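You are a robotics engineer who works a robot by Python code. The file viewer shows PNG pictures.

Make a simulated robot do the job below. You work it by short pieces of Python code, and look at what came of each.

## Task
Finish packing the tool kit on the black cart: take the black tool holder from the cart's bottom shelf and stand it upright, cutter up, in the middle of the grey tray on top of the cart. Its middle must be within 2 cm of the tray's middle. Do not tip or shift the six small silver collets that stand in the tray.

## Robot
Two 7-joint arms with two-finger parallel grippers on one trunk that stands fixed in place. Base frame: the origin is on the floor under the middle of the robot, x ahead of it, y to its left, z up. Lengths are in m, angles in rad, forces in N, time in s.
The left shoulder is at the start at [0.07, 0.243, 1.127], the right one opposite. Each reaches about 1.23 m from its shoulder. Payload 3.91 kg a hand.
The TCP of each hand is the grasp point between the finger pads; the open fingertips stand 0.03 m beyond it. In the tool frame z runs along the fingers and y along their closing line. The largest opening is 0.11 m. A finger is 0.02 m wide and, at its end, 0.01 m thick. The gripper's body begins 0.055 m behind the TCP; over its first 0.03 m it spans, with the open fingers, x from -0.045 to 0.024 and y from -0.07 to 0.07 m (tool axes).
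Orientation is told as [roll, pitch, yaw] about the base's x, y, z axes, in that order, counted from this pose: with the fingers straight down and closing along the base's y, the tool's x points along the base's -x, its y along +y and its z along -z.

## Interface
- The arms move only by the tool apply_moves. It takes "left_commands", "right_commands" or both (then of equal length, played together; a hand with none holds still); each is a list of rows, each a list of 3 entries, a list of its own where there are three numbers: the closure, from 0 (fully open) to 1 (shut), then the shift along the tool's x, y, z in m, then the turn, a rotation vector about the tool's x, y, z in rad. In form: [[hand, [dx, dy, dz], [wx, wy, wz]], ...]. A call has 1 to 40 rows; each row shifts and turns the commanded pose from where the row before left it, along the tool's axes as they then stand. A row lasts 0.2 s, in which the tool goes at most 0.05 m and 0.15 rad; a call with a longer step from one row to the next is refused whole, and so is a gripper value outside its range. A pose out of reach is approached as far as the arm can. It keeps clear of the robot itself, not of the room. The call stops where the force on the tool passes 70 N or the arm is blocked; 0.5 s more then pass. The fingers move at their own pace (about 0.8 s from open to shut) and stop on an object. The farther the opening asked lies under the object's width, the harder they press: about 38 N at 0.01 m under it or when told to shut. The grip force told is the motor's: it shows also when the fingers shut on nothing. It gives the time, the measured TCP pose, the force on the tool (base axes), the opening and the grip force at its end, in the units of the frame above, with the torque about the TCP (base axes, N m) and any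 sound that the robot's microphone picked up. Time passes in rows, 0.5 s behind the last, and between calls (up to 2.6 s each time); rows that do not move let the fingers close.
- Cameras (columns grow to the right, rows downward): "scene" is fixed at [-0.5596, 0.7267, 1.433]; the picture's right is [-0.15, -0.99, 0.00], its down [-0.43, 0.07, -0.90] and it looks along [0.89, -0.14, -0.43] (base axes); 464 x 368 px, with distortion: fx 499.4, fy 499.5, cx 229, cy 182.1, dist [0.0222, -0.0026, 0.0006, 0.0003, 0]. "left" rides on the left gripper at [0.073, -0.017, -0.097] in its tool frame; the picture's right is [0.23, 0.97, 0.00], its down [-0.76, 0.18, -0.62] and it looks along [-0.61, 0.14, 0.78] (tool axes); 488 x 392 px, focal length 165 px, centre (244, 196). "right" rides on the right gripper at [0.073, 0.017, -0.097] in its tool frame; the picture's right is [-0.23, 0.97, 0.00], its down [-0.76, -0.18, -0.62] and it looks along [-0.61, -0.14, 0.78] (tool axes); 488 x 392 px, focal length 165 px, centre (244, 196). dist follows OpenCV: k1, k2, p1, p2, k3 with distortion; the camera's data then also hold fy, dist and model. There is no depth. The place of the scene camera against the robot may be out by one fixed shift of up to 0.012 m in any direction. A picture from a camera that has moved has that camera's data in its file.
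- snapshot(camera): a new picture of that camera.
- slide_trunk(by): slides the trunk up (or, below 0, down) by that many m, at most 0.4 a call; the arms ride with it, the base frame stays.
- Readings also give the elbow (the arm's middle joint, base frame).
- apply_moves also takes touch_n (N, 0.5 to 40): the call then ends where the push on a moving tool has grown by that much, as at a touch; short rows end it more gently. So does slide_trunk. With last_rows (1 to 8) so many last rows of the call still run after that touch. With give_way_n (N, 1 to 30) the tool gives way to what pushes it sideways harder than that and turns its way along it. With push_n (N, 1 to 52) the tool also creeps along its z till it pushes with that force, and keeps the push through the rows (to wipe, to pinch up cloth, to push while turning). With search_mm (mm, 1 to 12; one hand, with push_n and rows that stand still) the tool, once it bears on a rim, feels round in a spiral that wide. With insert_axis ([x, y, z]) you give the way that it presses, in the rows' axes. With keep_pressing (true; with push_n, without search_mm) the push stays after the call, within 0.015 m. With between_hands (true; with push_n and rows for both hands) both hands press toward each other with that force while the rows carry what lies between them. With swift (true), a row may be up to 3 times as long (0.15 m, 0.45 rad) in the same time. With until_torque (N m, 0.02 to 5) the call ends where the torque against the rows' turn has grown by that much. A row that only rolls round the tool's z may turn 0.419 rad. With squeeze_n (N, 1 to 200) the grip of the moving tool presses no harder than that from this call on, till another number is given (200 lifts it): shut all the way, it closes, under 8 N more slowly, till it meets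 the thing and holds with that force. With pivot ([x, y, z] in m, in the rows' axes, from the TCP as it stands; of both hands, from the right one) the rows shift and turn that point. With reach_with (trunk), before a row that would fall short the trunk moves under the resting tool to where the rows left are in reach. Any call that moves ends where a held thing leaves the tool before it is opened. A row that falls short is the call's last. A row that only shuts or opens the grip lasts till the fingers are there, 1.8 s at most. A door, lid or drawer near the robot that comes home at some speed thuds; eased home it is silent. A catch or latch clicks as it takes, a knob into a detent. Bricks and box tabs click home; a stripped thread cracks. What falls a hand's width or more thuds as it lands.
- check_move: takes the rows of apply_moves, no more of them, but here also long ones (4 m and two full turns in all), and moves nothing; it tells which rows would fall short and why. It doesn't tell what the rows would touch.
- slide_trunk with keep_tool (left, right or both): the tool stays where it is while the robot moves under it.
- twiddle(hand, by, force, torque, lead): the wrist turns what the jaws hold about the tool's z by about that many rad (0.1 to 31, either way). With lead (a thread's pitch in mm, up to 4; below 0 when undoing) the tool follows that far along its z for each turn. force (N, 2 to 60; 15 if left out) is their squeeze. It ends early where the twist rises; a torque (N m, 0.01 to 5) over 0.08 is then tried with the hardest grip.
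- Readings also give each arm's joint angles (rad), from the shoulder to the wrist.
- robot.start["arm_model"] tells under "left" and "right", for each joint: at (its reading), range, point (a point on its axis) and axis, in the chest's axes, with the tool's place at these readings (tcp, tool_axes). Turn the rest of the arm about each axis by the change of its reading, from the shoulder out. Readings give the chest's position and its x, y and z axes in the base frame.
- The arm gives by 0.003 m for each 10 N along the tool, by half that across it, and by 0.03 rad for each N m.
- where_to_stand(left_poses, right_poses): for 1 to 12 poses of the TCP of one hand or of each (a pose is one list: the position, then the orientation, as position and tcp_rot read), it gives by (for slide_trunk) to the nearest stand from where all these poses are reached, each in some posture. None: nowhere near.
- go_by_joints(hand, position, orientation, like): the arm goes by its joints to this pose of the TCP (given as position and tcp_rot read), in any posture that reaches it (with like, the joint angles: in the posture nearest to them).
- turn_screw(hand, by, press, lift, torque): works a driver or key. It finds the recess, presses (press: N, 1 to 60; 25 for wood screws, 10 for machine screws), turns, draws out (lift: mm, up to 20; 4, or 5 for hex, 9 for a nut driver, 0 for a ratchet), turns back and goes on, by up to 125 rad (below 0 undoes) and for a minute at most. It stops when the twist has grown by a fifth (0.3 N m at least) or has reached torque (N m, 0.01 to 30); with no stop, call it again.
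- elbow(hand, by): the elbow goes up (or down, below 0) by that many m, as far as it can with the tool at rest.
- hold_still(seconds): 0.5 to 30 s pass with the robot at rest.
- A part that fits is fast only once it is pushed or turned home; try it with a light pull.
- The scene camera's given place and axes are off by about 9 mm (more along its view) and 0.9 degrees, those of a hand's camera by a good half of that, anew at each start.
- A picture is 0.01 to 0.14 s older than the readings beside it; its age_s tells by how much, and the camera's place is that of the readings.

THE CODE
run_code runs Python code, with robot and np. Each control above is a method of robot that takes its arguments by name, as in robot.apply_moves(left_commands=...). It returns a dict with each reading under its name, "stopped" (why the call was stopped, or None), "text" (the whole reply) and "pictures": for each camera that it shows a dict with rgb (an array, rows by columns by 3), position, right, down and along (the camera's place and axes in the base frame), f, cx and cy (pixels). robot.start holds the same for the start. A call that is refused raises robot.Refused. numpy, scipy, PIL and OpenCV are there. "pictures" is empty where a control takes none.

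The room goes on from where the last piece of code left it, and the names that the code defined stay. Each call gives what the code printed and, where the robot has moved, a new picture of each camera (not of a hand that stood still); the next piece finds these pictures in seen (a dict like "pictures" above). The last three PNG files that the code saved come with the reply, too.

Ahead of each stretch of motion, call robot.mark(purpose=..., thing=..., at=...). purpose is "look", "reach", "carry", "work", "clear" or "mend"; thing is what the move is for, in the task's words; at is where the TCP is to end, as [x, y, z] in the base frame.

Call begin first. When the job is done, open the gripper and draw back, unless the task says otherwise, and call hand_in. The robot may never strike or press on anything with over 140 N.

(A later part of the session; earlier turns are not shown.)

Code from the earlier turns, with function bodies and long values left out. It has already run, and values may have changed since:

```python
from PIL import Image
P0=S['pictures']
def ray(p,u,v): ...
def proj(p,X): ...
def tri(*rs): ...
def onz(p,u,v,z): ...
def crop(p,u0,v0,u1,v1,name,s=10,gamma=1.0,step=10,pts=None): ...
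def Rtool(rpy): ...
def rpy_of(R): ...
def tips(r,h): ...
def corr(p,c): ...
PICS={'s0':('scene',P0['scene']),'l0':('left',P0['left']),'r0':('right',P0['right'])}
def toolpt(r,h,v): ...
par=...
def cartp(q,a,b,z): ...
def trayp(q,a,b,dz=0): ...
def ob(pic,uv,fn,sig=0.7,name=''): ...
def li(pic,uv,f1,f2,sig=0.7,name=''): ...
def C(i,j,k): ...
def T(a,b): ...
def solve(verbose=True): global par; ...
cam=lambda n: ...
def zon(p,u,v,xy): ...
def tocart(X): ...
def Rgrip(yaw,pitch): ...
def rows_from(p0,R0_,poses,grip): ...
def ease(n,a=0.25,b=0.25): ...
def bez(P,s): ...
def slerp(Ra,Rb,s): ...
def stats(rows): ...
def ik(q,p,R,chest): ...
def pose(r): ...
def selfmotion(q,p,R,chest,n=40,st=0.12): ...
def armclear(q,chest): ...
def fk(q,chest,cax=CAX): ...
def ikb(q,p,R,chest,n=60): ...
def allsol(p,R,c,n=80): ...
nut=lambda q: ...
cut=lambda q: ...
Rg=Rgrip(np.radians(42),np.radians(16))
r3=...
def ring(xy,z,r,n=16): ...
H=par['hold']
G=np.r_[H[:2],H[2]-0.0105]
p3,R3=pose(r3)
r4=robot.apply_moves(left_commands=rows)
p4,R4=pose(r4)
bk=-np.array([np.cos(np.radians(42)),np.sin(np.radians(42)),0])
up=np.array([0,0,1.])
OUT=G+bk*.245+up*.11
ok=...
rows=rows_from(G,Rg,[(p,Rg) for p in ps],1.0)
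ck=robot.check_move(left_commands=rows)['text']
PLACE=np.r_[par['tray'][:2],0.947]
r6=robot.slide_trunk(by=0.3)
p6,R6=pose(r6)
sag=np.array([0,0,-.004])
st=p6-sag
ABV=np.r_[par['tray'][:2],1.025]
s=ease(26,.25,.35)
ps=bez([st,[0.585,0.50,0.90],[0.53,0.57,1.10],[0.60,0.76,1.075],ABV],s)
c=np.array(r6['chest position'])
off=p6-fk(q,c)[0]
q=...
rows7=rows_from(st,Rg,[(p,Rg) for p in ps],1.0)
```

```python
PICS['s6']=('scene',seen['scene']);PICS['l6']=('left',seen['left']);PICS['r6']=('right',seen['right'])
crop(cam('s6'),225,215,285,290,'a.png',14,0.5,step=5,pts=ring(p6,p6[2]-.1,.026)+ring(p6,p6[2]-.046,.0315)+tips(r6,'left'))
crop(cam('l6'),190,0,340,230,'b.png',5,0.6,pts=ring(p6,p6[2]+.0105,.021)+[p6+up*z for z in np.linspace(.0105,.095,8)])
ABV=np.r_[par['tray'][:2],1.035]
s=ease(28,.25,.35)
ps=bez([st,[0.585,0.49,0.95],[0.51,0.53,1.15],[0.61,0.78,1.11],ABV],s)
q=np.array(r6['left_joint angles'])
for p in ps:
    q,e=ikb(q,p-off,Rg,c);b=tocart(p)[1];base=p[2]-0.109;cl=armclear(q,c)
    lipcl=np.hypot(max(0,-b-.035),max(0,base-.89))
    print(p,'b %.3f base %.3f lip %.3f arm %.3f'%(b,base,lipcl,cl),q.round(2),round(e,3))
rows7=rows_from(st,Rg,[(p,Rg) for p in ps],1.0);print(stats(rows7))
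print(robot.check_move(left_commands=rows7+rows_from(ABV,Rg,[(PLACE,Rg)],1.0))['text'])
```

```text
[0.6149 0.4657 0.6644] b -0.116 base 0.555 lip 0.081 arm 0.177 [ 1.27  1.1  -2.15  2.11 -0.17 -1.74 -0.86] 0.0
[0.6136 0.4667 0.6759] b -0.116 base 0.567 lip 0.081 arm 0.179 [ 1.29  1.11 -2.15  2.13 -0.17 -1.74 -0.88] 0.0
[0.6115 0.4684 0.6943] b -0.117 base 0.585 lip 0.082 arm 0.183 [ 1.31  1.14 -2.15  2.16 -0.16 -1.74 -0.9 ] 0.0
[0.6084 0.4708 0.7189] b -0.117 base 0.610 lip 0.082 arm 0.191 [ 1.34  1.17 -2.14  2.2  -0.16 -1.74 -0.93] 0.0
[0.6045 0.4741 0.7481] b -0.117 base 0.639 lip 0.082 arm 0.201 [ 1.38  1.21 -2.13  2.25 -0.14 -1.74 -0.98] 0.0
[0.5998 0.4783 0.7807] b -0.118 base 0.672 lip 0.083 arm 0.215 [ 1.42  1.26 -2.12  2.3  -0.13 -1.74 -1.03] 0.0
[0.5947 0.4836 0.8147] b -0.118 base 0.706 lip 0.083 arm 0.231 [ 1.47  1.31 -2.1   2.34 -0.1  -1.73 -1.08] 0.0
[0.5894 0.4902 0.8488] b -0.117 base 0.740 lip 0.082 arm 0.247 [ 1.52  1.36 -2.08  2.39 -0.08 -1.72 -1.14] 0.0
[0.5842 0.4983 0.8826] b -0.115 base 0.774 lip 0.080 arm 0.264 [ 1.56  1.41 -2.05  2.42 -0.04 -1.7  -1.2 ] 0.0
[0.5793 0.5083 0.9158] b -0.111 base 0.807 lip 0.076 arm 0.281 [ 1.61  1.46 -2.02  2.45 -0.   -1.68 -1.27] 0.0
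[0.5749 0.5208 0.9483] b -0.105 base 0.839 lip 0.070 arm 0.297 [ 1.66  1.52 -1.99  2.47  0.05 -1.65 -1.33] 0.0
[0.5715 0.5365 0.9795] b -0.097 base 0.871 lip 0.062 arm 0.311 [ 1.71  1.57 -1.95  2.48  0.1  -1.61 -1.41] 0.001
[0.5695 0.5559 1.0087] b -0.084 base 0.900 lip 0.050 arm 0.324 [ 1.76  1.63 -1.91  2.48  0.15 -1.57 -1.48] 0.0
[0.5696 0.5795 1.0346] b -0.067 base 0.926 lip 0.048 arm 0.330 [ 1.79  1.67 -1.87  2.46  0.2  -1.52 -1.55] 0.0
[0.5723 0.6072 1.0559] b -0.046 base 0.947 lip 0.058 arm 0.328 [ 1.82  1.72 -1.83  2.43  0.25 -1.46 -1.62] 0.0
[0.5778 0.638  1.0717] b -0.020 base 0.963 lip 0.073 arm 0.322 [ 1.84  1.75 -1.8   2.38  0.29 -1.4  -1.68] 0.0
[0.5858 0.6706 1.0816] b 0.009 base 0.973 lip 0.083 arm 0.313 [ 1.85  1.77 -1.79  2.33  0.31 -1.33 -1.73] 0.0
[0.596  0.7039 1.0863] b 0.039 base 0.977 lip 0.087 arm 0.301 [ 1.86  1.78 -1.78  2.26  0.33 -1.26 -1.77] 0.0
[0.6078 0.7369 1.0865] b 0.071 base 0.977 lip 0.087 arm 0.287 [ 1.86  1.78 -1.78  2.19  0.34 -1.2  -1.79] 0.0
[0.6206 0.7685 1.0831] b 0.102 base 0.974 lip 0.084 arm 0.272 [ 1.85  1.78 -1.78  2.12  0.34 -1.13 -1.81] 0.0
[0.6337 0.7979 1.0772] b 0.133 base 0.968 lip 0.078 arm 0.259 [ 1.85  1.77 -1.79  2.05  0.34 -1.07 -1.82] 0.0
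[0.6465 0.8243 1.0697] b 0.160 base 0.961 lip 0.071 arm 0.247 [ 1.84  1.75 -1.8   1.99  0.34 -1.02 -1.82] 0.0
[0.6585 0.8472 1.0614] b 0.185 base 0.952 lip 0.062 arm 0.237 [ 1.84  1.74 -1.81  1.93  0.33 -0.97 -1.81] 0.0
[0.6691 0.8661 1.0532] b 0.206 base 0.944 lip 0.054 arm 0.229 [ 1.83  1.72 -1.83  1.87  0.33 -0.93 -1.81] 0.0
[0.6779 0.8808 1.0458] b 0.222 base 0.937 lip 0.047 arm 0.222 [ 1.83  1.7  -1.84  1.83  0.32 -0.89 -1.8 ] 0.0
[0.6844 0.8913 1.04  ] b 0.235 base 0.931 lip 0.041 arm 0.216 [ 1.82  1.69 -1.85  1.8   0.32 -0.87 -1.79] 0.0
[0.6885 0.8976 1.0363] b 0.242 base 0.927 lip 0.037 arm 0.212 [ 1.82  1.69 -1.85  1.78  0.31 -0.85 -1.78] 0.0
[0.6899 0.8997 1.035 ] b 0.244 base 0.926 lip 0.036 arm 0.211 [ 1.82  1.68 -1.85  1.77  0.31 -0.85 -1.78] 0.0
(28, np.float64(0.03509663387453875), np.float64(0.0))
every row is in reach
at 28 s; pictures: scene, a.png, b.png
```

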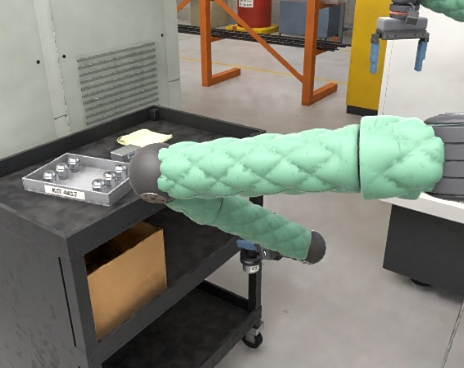

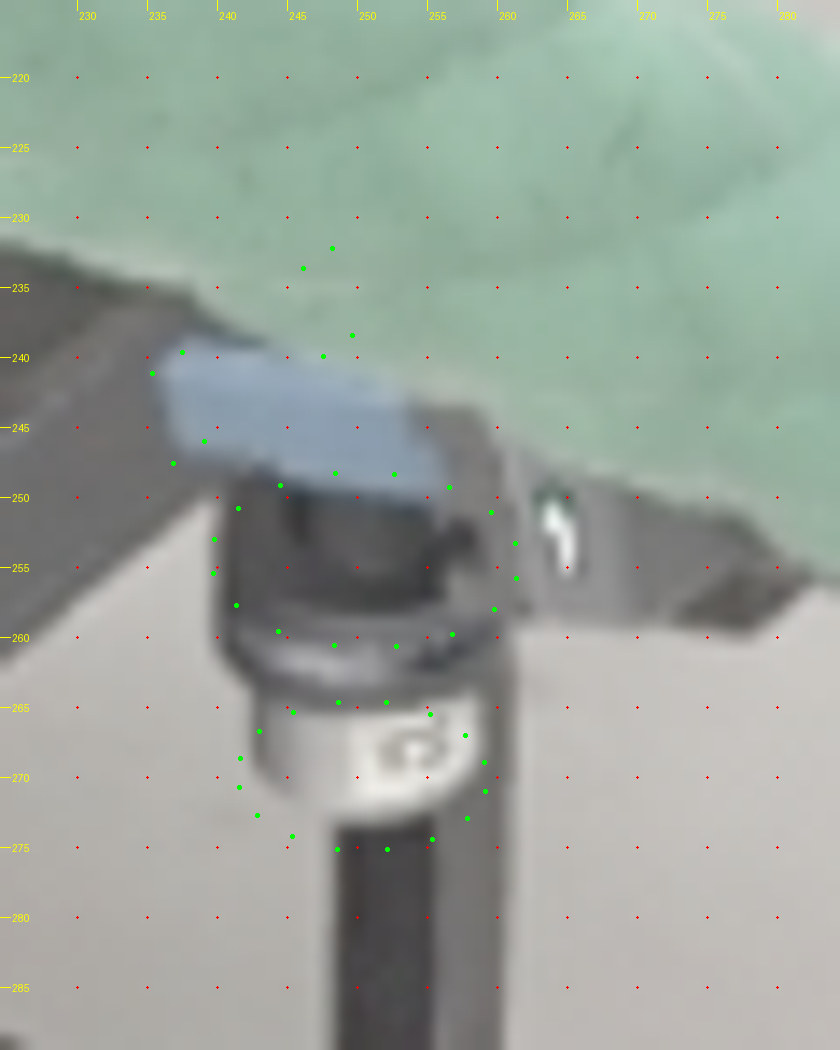

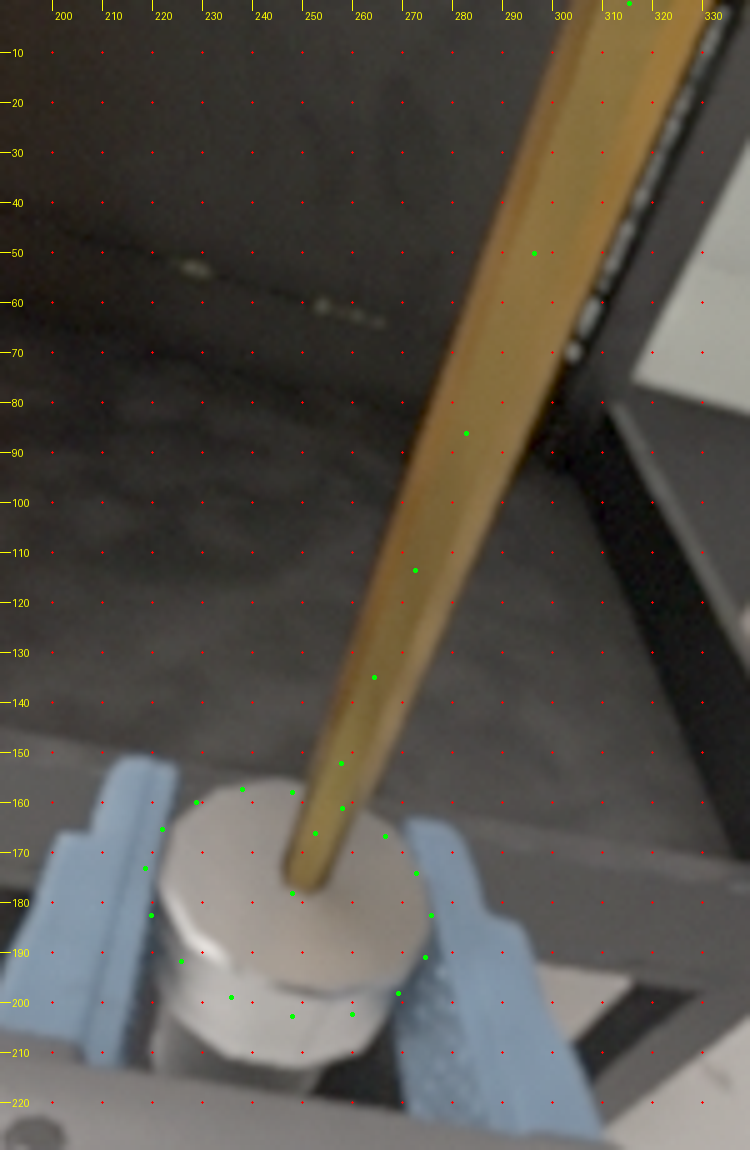

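```python
PLACE=np.r_[par['tray'][:2],0.941]
robot.mark(purpose='carry',thing='black tool holder',at=PLACE.tolist())
r7=robot.apply_moves(left_commands=rows7);print(r7['text']);print(armclear(r7['left_joint angles'],r7['chest position']))
```

```text
t: 34.3
left_position: [0.6884, 0.8998, 1.0337]
left_tcp_rot: [0.003, 1.293, -2.403]
left_force: [0.7, -0.7, -8.9]
left_torque: [-0.02, 0.06, -0.05]
left_finger_gap: 0.0404
left_grip_force: 38.0
left_joint angles: [1.799, 1.693, -1.836, 1.789, 0.293, -0.855, -1.765]
left_elbow: [0.0398, 0.781, 1.1101]
right_position: [0.6355, 0.0907, 1.1452]
right_tcp_rot: [-0.002, 0.002, 0.001]
right_force: [0.6, 0.6, 1.5]
right_torque: [0.0, -0.02, -0.01]
right_finger_gap: 0.1102
right_grip_force: 0.1
right_joint angles: [1.606, 0.323, -1.192, 1.871, -1.422, 1.929, -1.562]
right_elbow: [0.5934, -0.3797, 1.1573]
left joints allow a turn about the tool's z of: [1.222, -4.887]
trunk travel left (down, up): [-0.572, 0.368]
chest position: [0.0098, 0.0066, 1.1265]
chest axes: [[1.0, -0.0001, -0.0084], [0.0, 1.0, -0.006], [0.0084, 0.006, 0.9999]]
0.20721172811559918
at 34 s; pictures: scene, left
```

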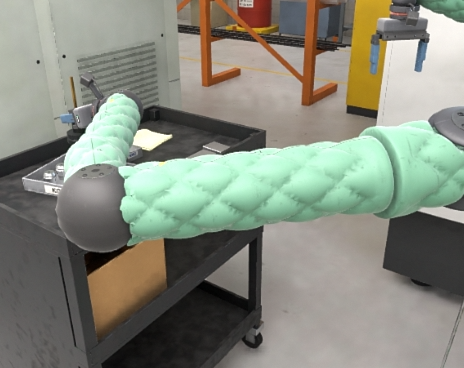

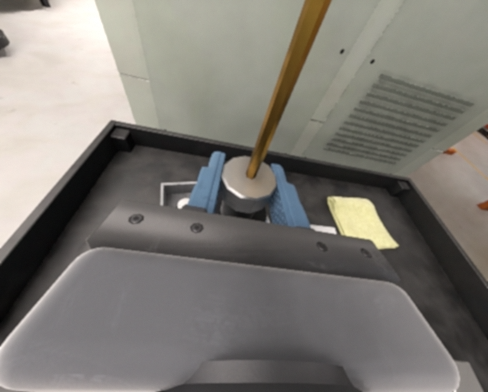

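```python
PICS['s7']=('scene',seen['scene']);PICS['l7']=('left',seen['left'])
def collets():
    return [trayp(par,a*2/par['tray'][3],b*2/par['tray'][4],.009) for a in(-.0495,0,.0495) for b in(-.074,.074)]
tp=[trayp(par,a,b) for a in(-1,1) for b in(-1,1)]
crop(cam('l7'),95,105,235,225,'a.png',9,0.7,pts=tp+collets()+[C(0,1,0)(par)])
crop(cam('l7'),300,150,440,260,'b.png',8,0.7,pts=tp+[C(1,1,0)(par)])
crop(cam('s7'),15,60,135,210,'c.png',7,0.7,pts=tp+tips(r7,'left')+[np.array(r7['left_position'])+up*.095])
```

```text
at 34 s; pictures: a.png, b.png, c.png
```

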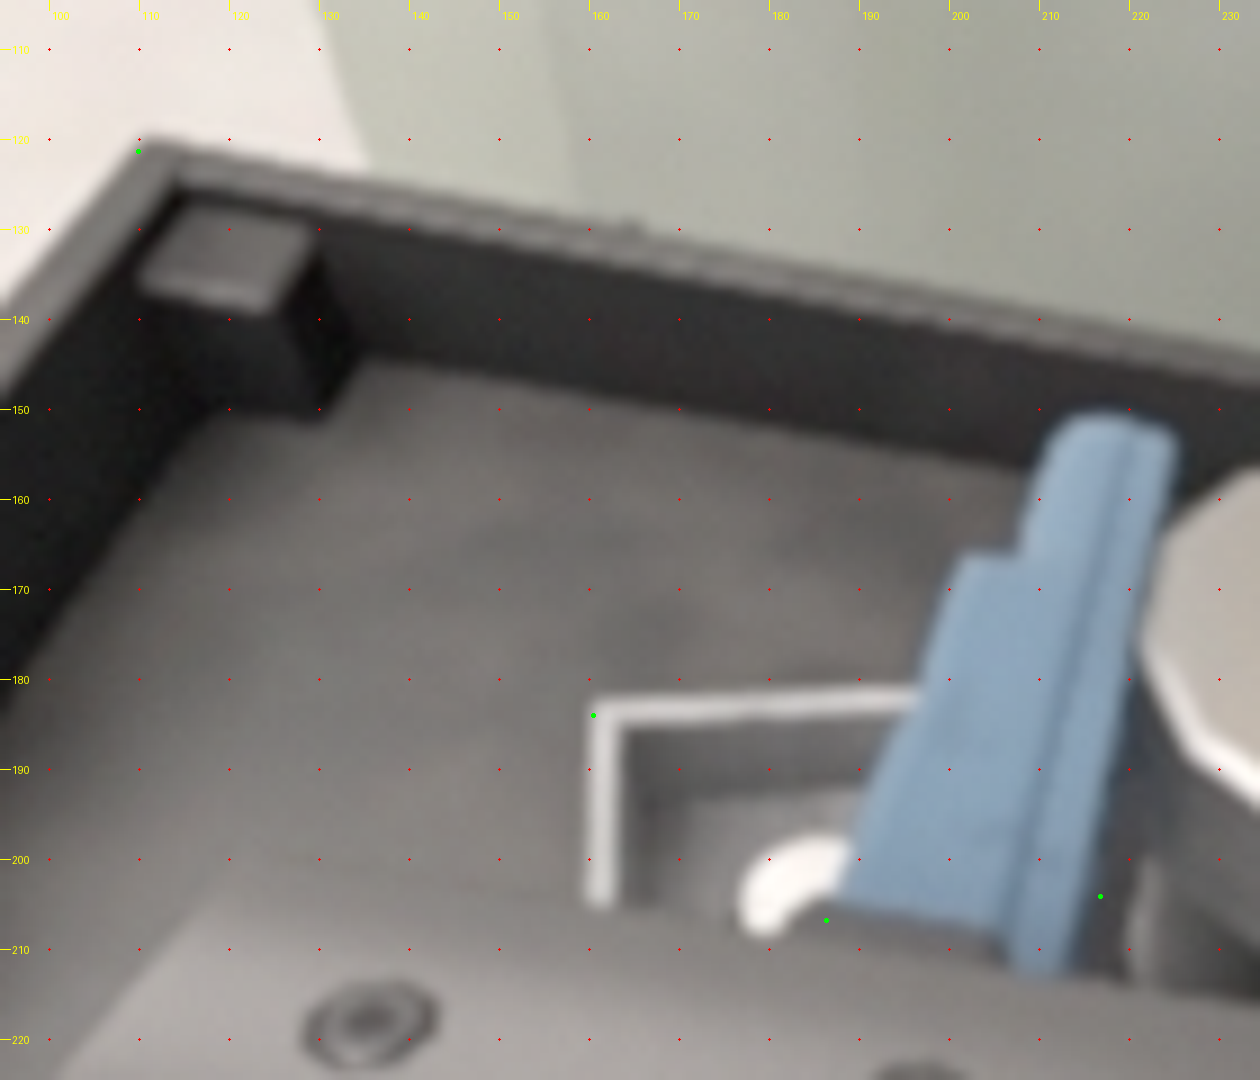

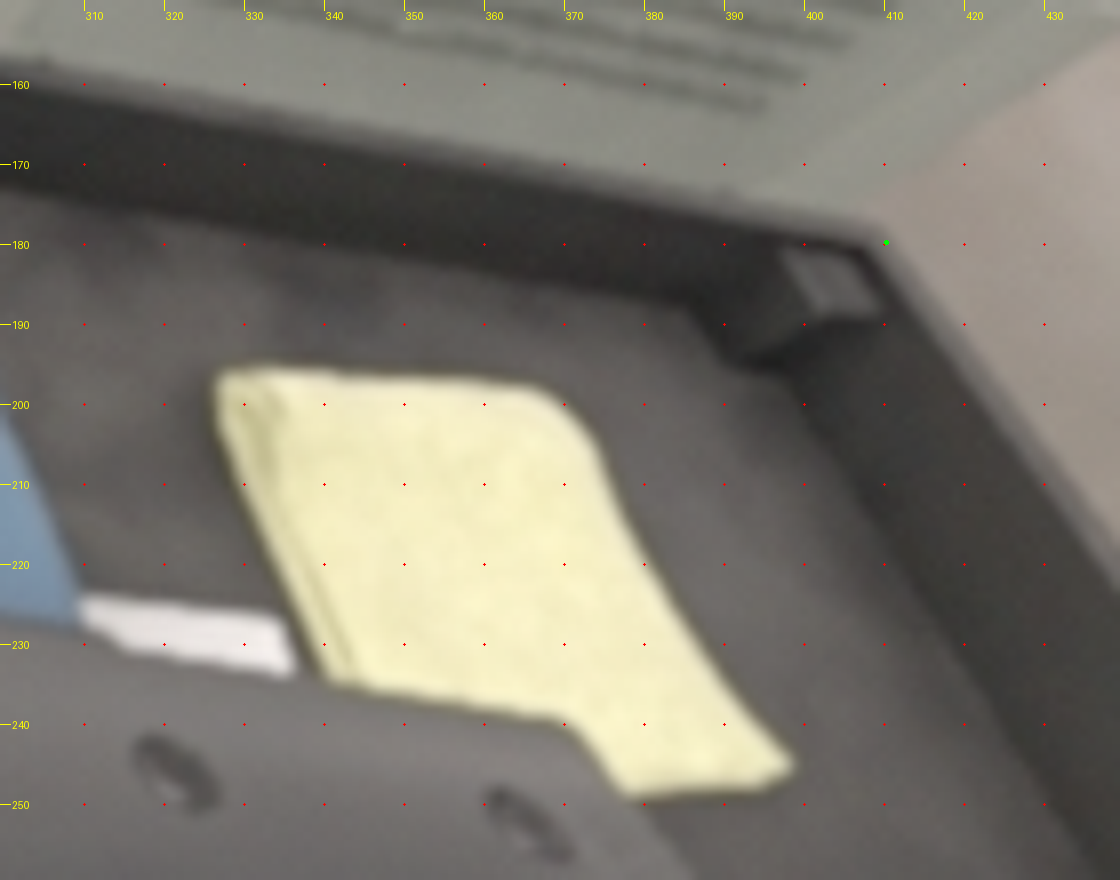

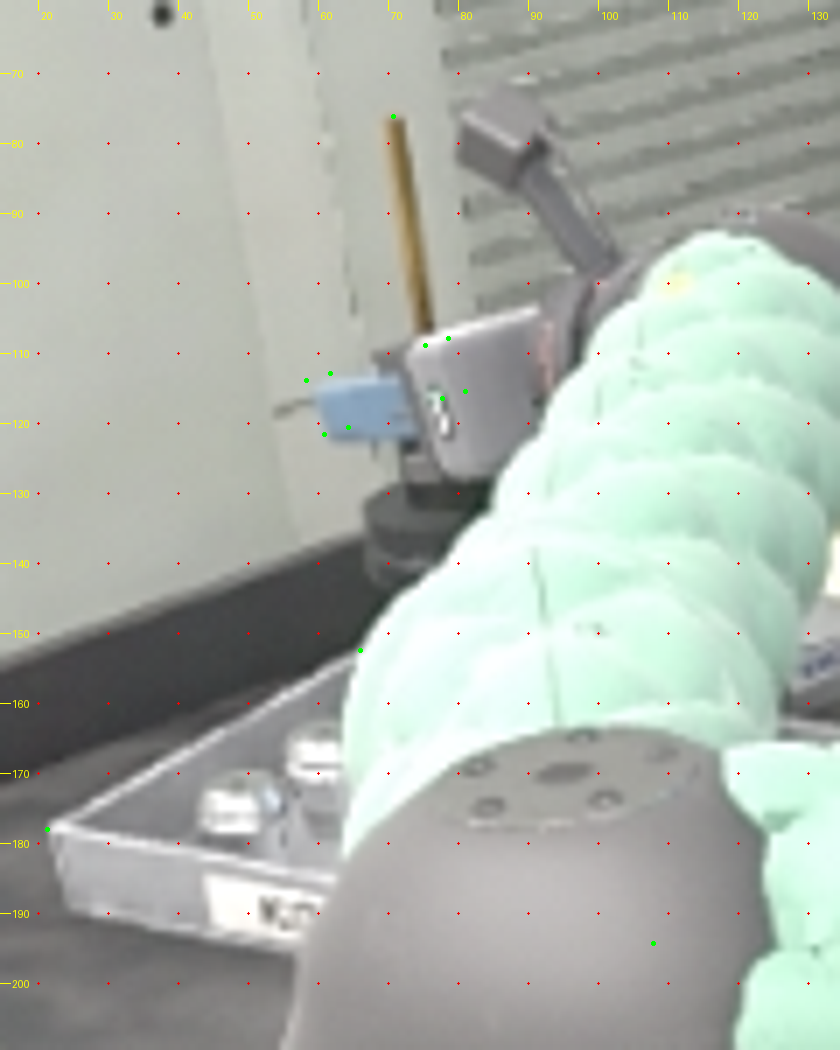

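```python
ob('l7',(160,182.3),T(-1,1),.7,'trayD');ob('l7',(110.3,119.3),C(0,1,0),.7,'nearBack');ob('l7',(408,177),C(1,1,0),1,'farBack')
li('l7',(196,180.5),T(-1,1),T(1,1));li('l7',(159.6,204),T(-1,1),T(-1,-1))
solve(False);print(par['tray'],par['cz'])
p7,R7=pose(r7)
nutc=onz(cam('l7'),249.5,175,p7[2]+.0125);print('nut off',nutc-p7)
xy=par['tray'][:2]-(nutc-p7)[:2];zc=par['tray'][5]-.034+.004+.095
PLACE=np.r_[xy,zc];print(PLACE)
assert np.linalg.norm(xy-p7[:2])<.012
NEAR=PLACE+up*.014
s=ease(7,.4,.55)
robot.mark(purpose='carry',thing='black tool holder',at=PLACE.tolist())
r8=robot.apply_moves(left_commands=rows_from(p7,R7,[(p,R7) for p in bez([p7,np.r_[xy,1.0],NEAR],s)],1.0))
print(r8['left_position'],r8['left_force'],r8['stopped'])
if r8['left_force'][2]<-6.5:
    p8,R8=pose(r8)
    r9=robot.apply_moves(left_commands=rows_from(p8,R8,[(p8-up*.002*(i+1),R8) for i in range(14)],1.0),touch_n=4.5)
    print(r9['text'])
```

```text
[ 0.6914  0.9021 -0.5294  0.1815  0.2627  0.8735] [0.8859 0.8303 0.5775 0.5166 0.2    0.1331]
nut off [-0.0026  0.0005  0.0125]
[0.6941 0.9015 0.9385]
[0.6935, 0.901, 0.9528] [-0.2, -0.4, -9.3] None
t: 38.0
left_position: [0.6936, 0.902, 0.9454]
left_tcp_rot: [0.009, 1.296, -2.4]
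left_force: [0.2, -0.8, -7.0]
left_torque: [0.01, -0.02, -0.01]
left_finger_gap: 0.0404
left_grip_force: 38.5
left_joint angles: [1.686, 1.655, -1.908, 1.747, 0.113, -0.806, -1.52]
left_elbow: [0.0604, 0.7826, 1.1141]
right_position: [0.6354, 0.0907, 1.1451]
right_tcp_rot: [-0.002, 0.002, 0.001]
right_force: [0.2, -0.1, 0.6]
right_torque: [-0.01, 0.0, 0.02]
right_finger_gap: 0.1102
right_grip_force: 0.0
right_joint angles: [1.606, 0.323, -1.192, 1.869, -1.424, 1.929, -1.562]
right_elbow: [0.5936, -0.3797, 1.1587]
left joints allow a turn about the tool's z of: [1.396, -4.538]
trunk travel left (down, up): [-0.573, 0.367]
chest position: [0.0096, 0.0062, 1.1265]
chest axes: [[1.0, -0.0001, -0.0082], [0.0, 1.0, -0.0056], [0.0082, 0.0056, 1.0]]
stopped in row 7 (left hand): the force on the tool changed by as much as was asked; the commanded pose now lies on the row's line, as far along as the tool got
at 38 s; pictures: scene, left
```

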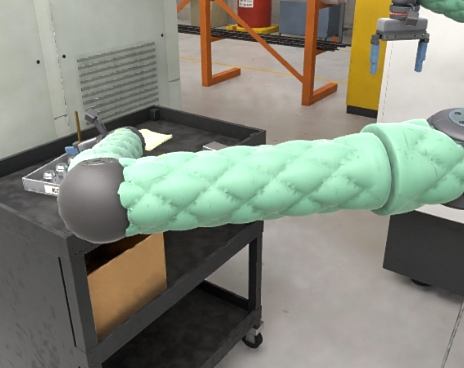

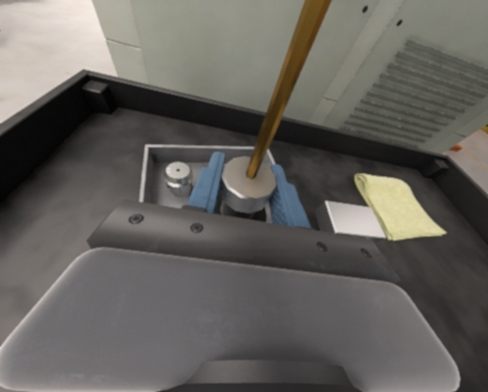

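```python
PICS['s9']=('scene',seen['scene']);PICS['l9']=('left',seen['left'])
tp=[trayp(par,a,b) for a in(-1,1) for b in(-1,1)]
crop(cam('l9'),130,130,300,225,'a.png',8,0.7,pts=tp+collets())
```

```text
at 38 s; pictures: a.png
```

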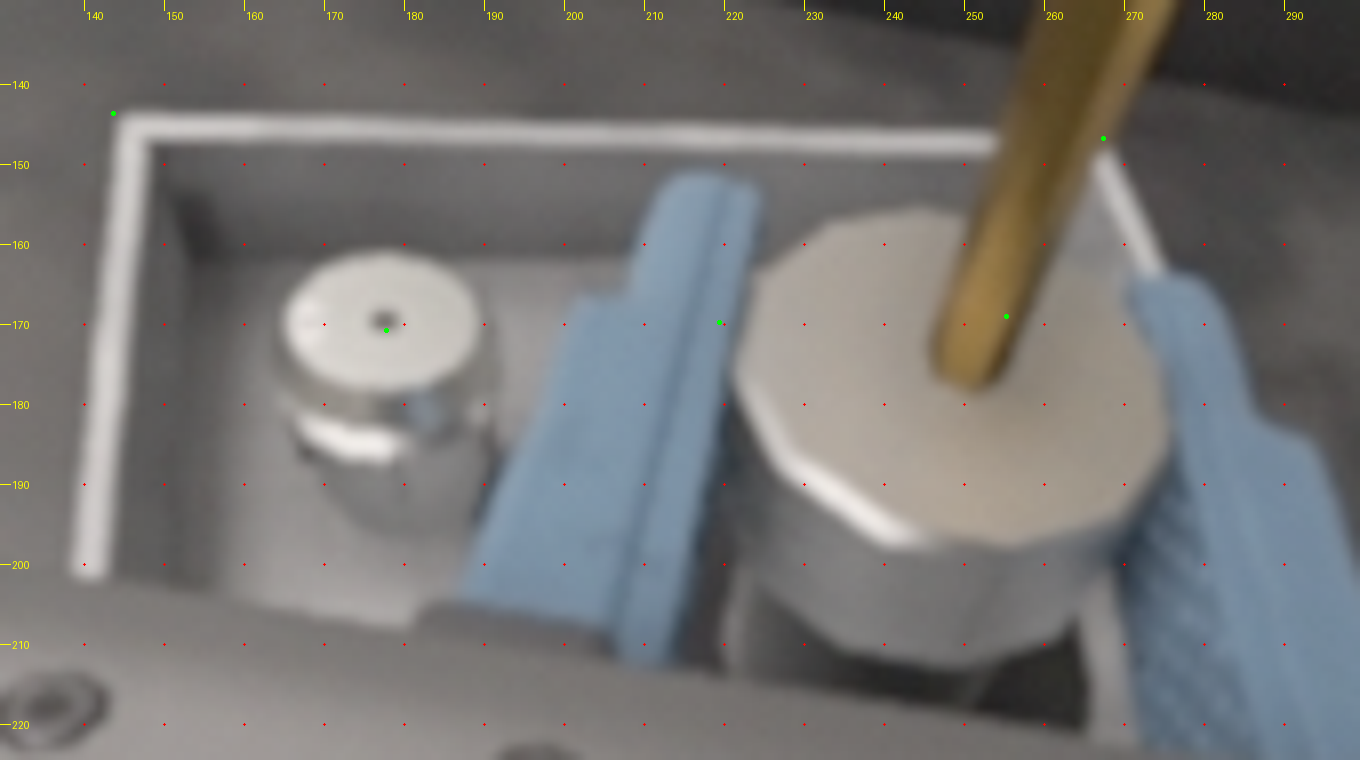

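```python
p9,R9=pose(r9)
Z=[1.0,[0,0,0],[0,0,0]]
r10=robot.apply_moves(left_commands=rows_from(p9,R9,[(p9-up*.0015,R9),(p9-up*.0025,R9)],1.0))
print(r10['left_position'],r10['left_tcp_rot'],r10['left_force'],r10['left_torque'],r10['stopped'])
```

```text
[0.6935, 0.9018, 0.9453] [0.006, 1.299, -2.402] [0.1, 0.7, 1.5] [-0.01, -0.02, 0.05] None
at 39 s; pictures: scene
```

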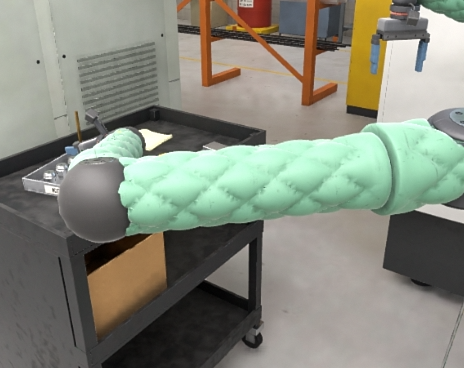

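```python
p10,R10=pose(r10)
END=p10-R10[:,2]*.26
robot.mark(purpose='clear',thing='black tool holder',at=END.tolist())
rows=[[0.0,[0,0,0],[0,0,0]]]+rows_from(p10,R10,[(p,R10) for p in bez([p10,END],ease(11,.45,.35))],0.0)
ck=robot.check_move(left_commands=rows)['text'];print(ck,stats(rows))
if 'every row' in ck:
    r11=robot.apply_moves(left_commands=rows);print(r11['text'])
```

```text
every row is in reach (12, np.float64(0.03318969222247468), np.float64(0.0))
t: 43.4
left_position: [0.5076, 0.7323, 1.0123]
left_tcp_rot: [0.008, 1.293, -2.398]
left_force: [-0.8, -0.5, 0.0]
left_torque: [0.01, 0.01, 0.0]
left_finger_gap: 0.1097
left_grip_force: 0.0
left_joint angles: [1.689, 1.984, -1.801, 2.346, 0.155, -1.107, -1.644]
left_elbow: [-0.1125, 0.7523, 1.1043]
right_position: [0.6354, 0.0904, 1.1461]
right_tcp_rot: [-0.001, 0.002, 0.001]
right_force: [0.3, 0.4, 0.2]
right_torque: [-0.03, 0.01, 0.02]
right_finger_gap: 0.1102
right_grip_force: 0.0
right_joint angles: [1.602, 0.321, -1.197, 1.866, -1.429, 1.927, -1.567]
right_elbow: [0.592, -0.3789, 1.1622]
left joints allow a turn about the tool's z of: [2.793, -5.585]
trunk travel left (down, up): [-0.573, 0.367]
chest position: [0.007, 0.0049, 1.1306]
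chest axes: [[1.0, 0.0, -0.0062], [0.0, 1.0, -0.0043], [0.0062, 0.0043, 1.0]]
at 43 s; pictures: scene, left
```

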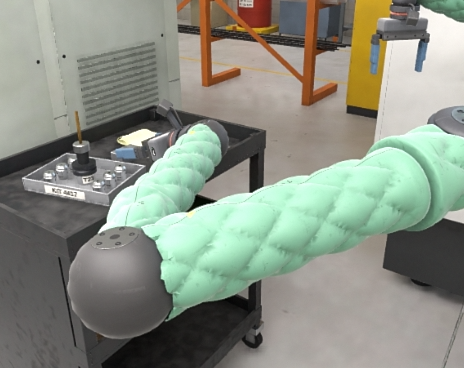

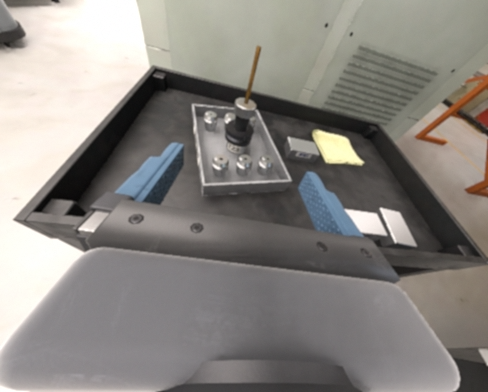

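```python
PICS['s11']=('scene',seen['scene']);PICS['l11']=('left',seen['left'])
mid=[np.r_[par['tray'][:2],z] for z in(.9453+.0115,.9453+.096)]
crop(cam('l11'),180,35,305,205,'a.png',7,0.8,pts=tp+collets()+mid)
crop(cam('s11'),10,100,160,215,'b.png',9,0.9,pts=tp+mid)
a=P0['scene']['rgb'][140:215,10:160];b=seen['scene']['rgb'][140:215,10:160]
d=np.clip(np.abs(a.astype(int)-b)*2,0,255).astype(np.uint8)
Image.fromarray(np.vstack([a,b,d])).resize((900,1350),Image.BICUBIC).save('c.png')
```

```text
at 43 s; pictures: a.png, b.png, c.png
```

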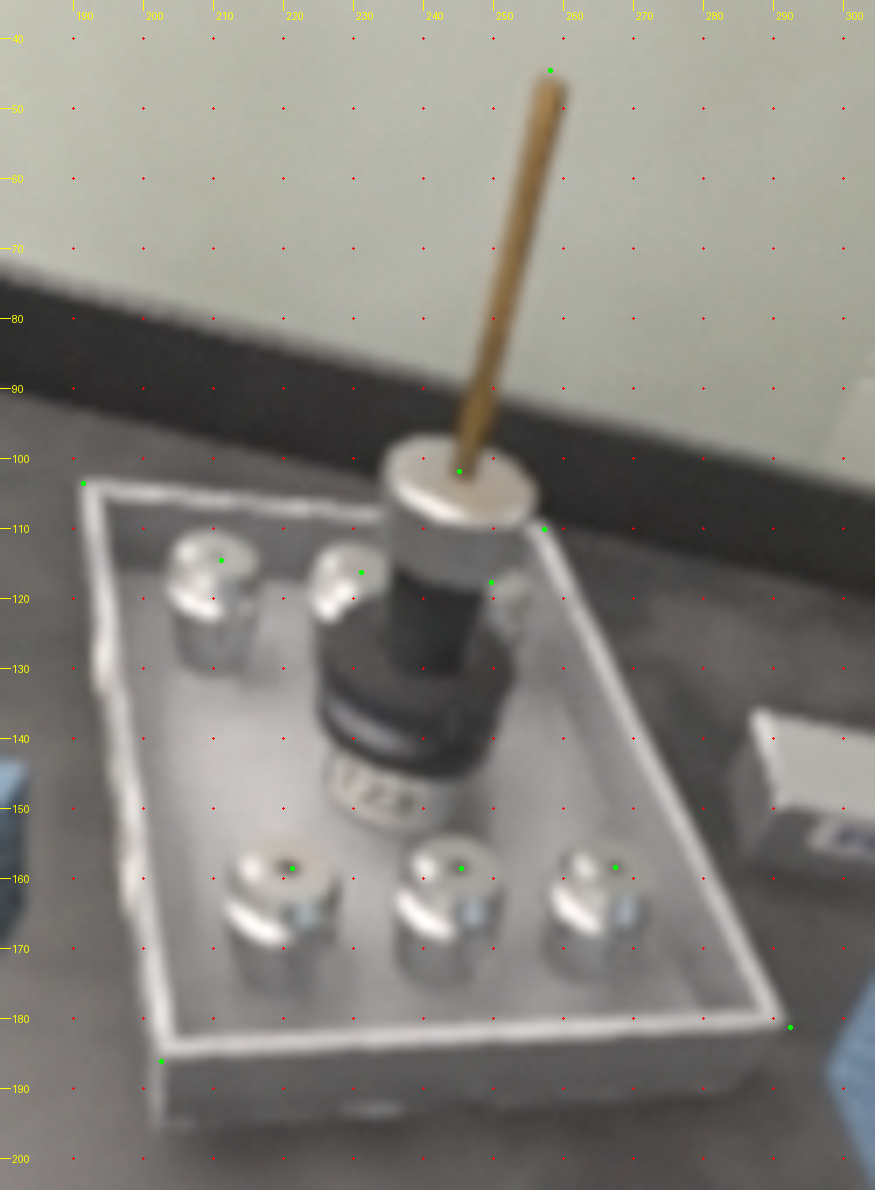

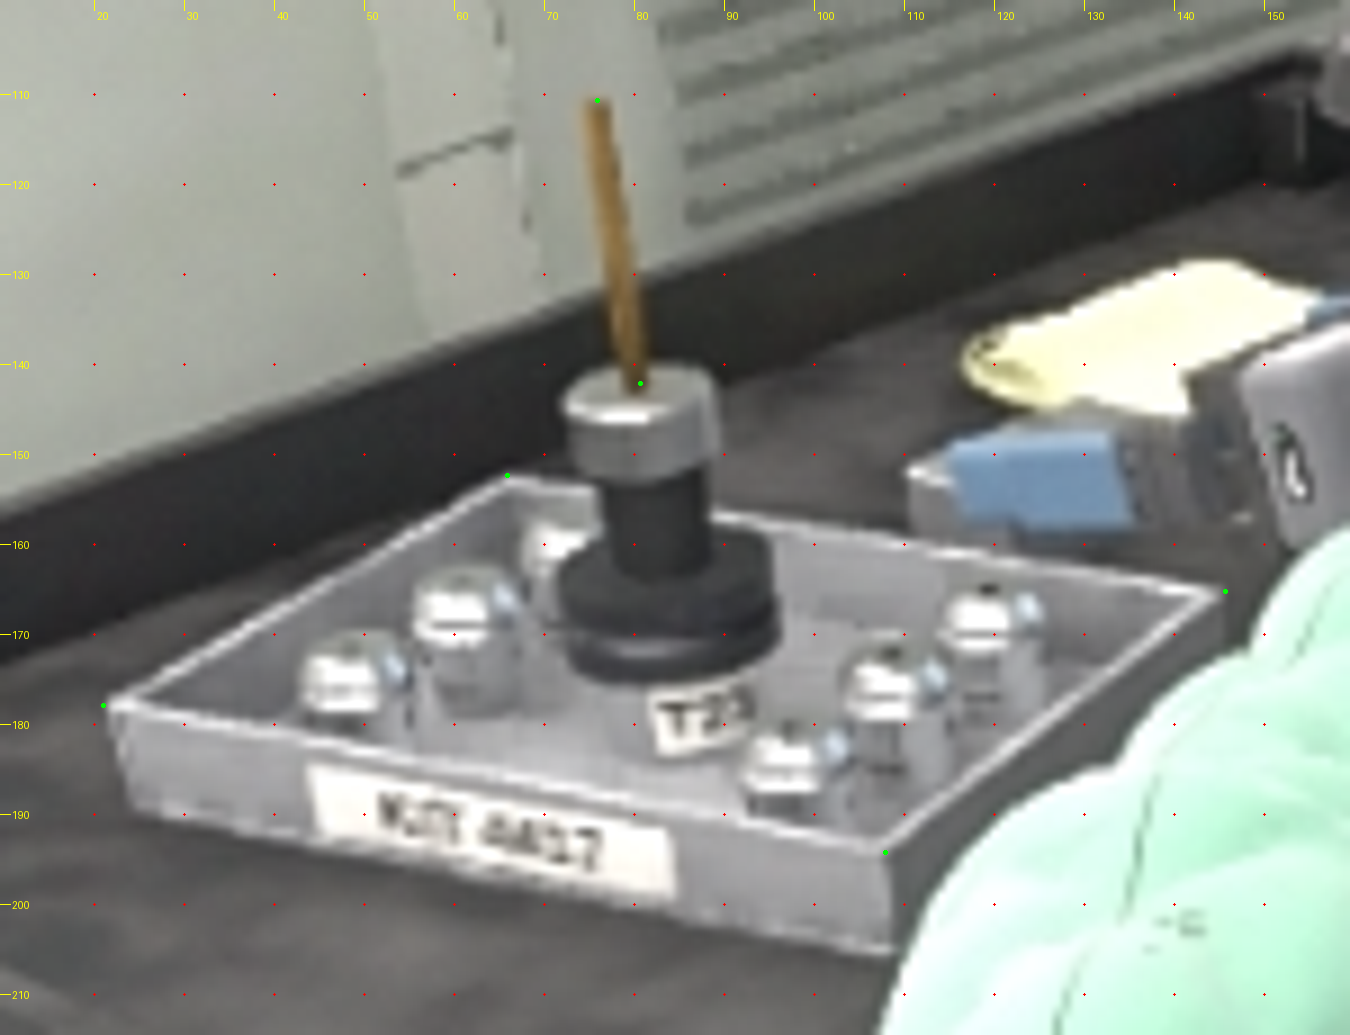

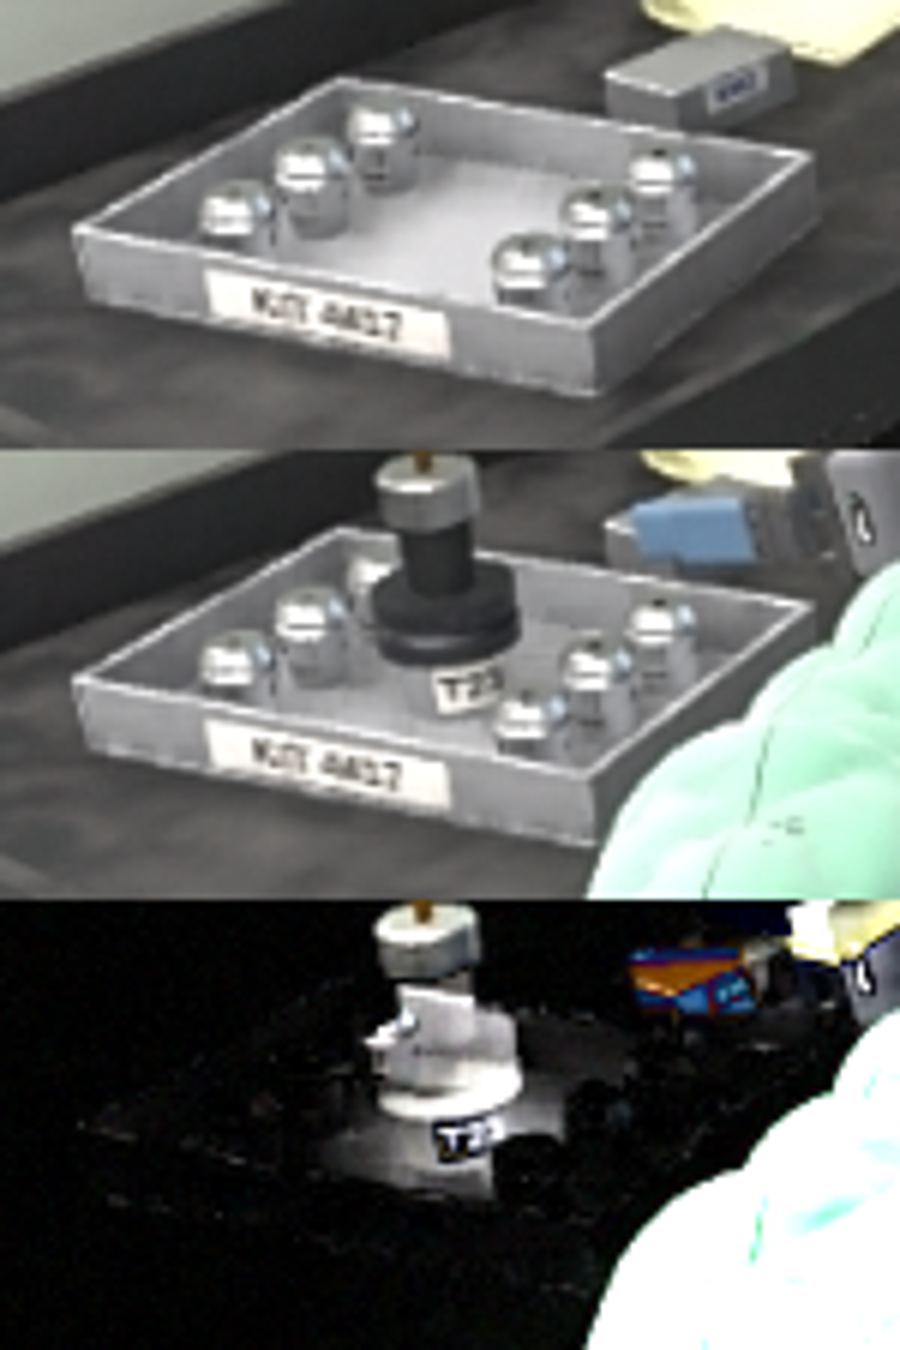

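Request:
hand_in()

```text
Handed in.
```

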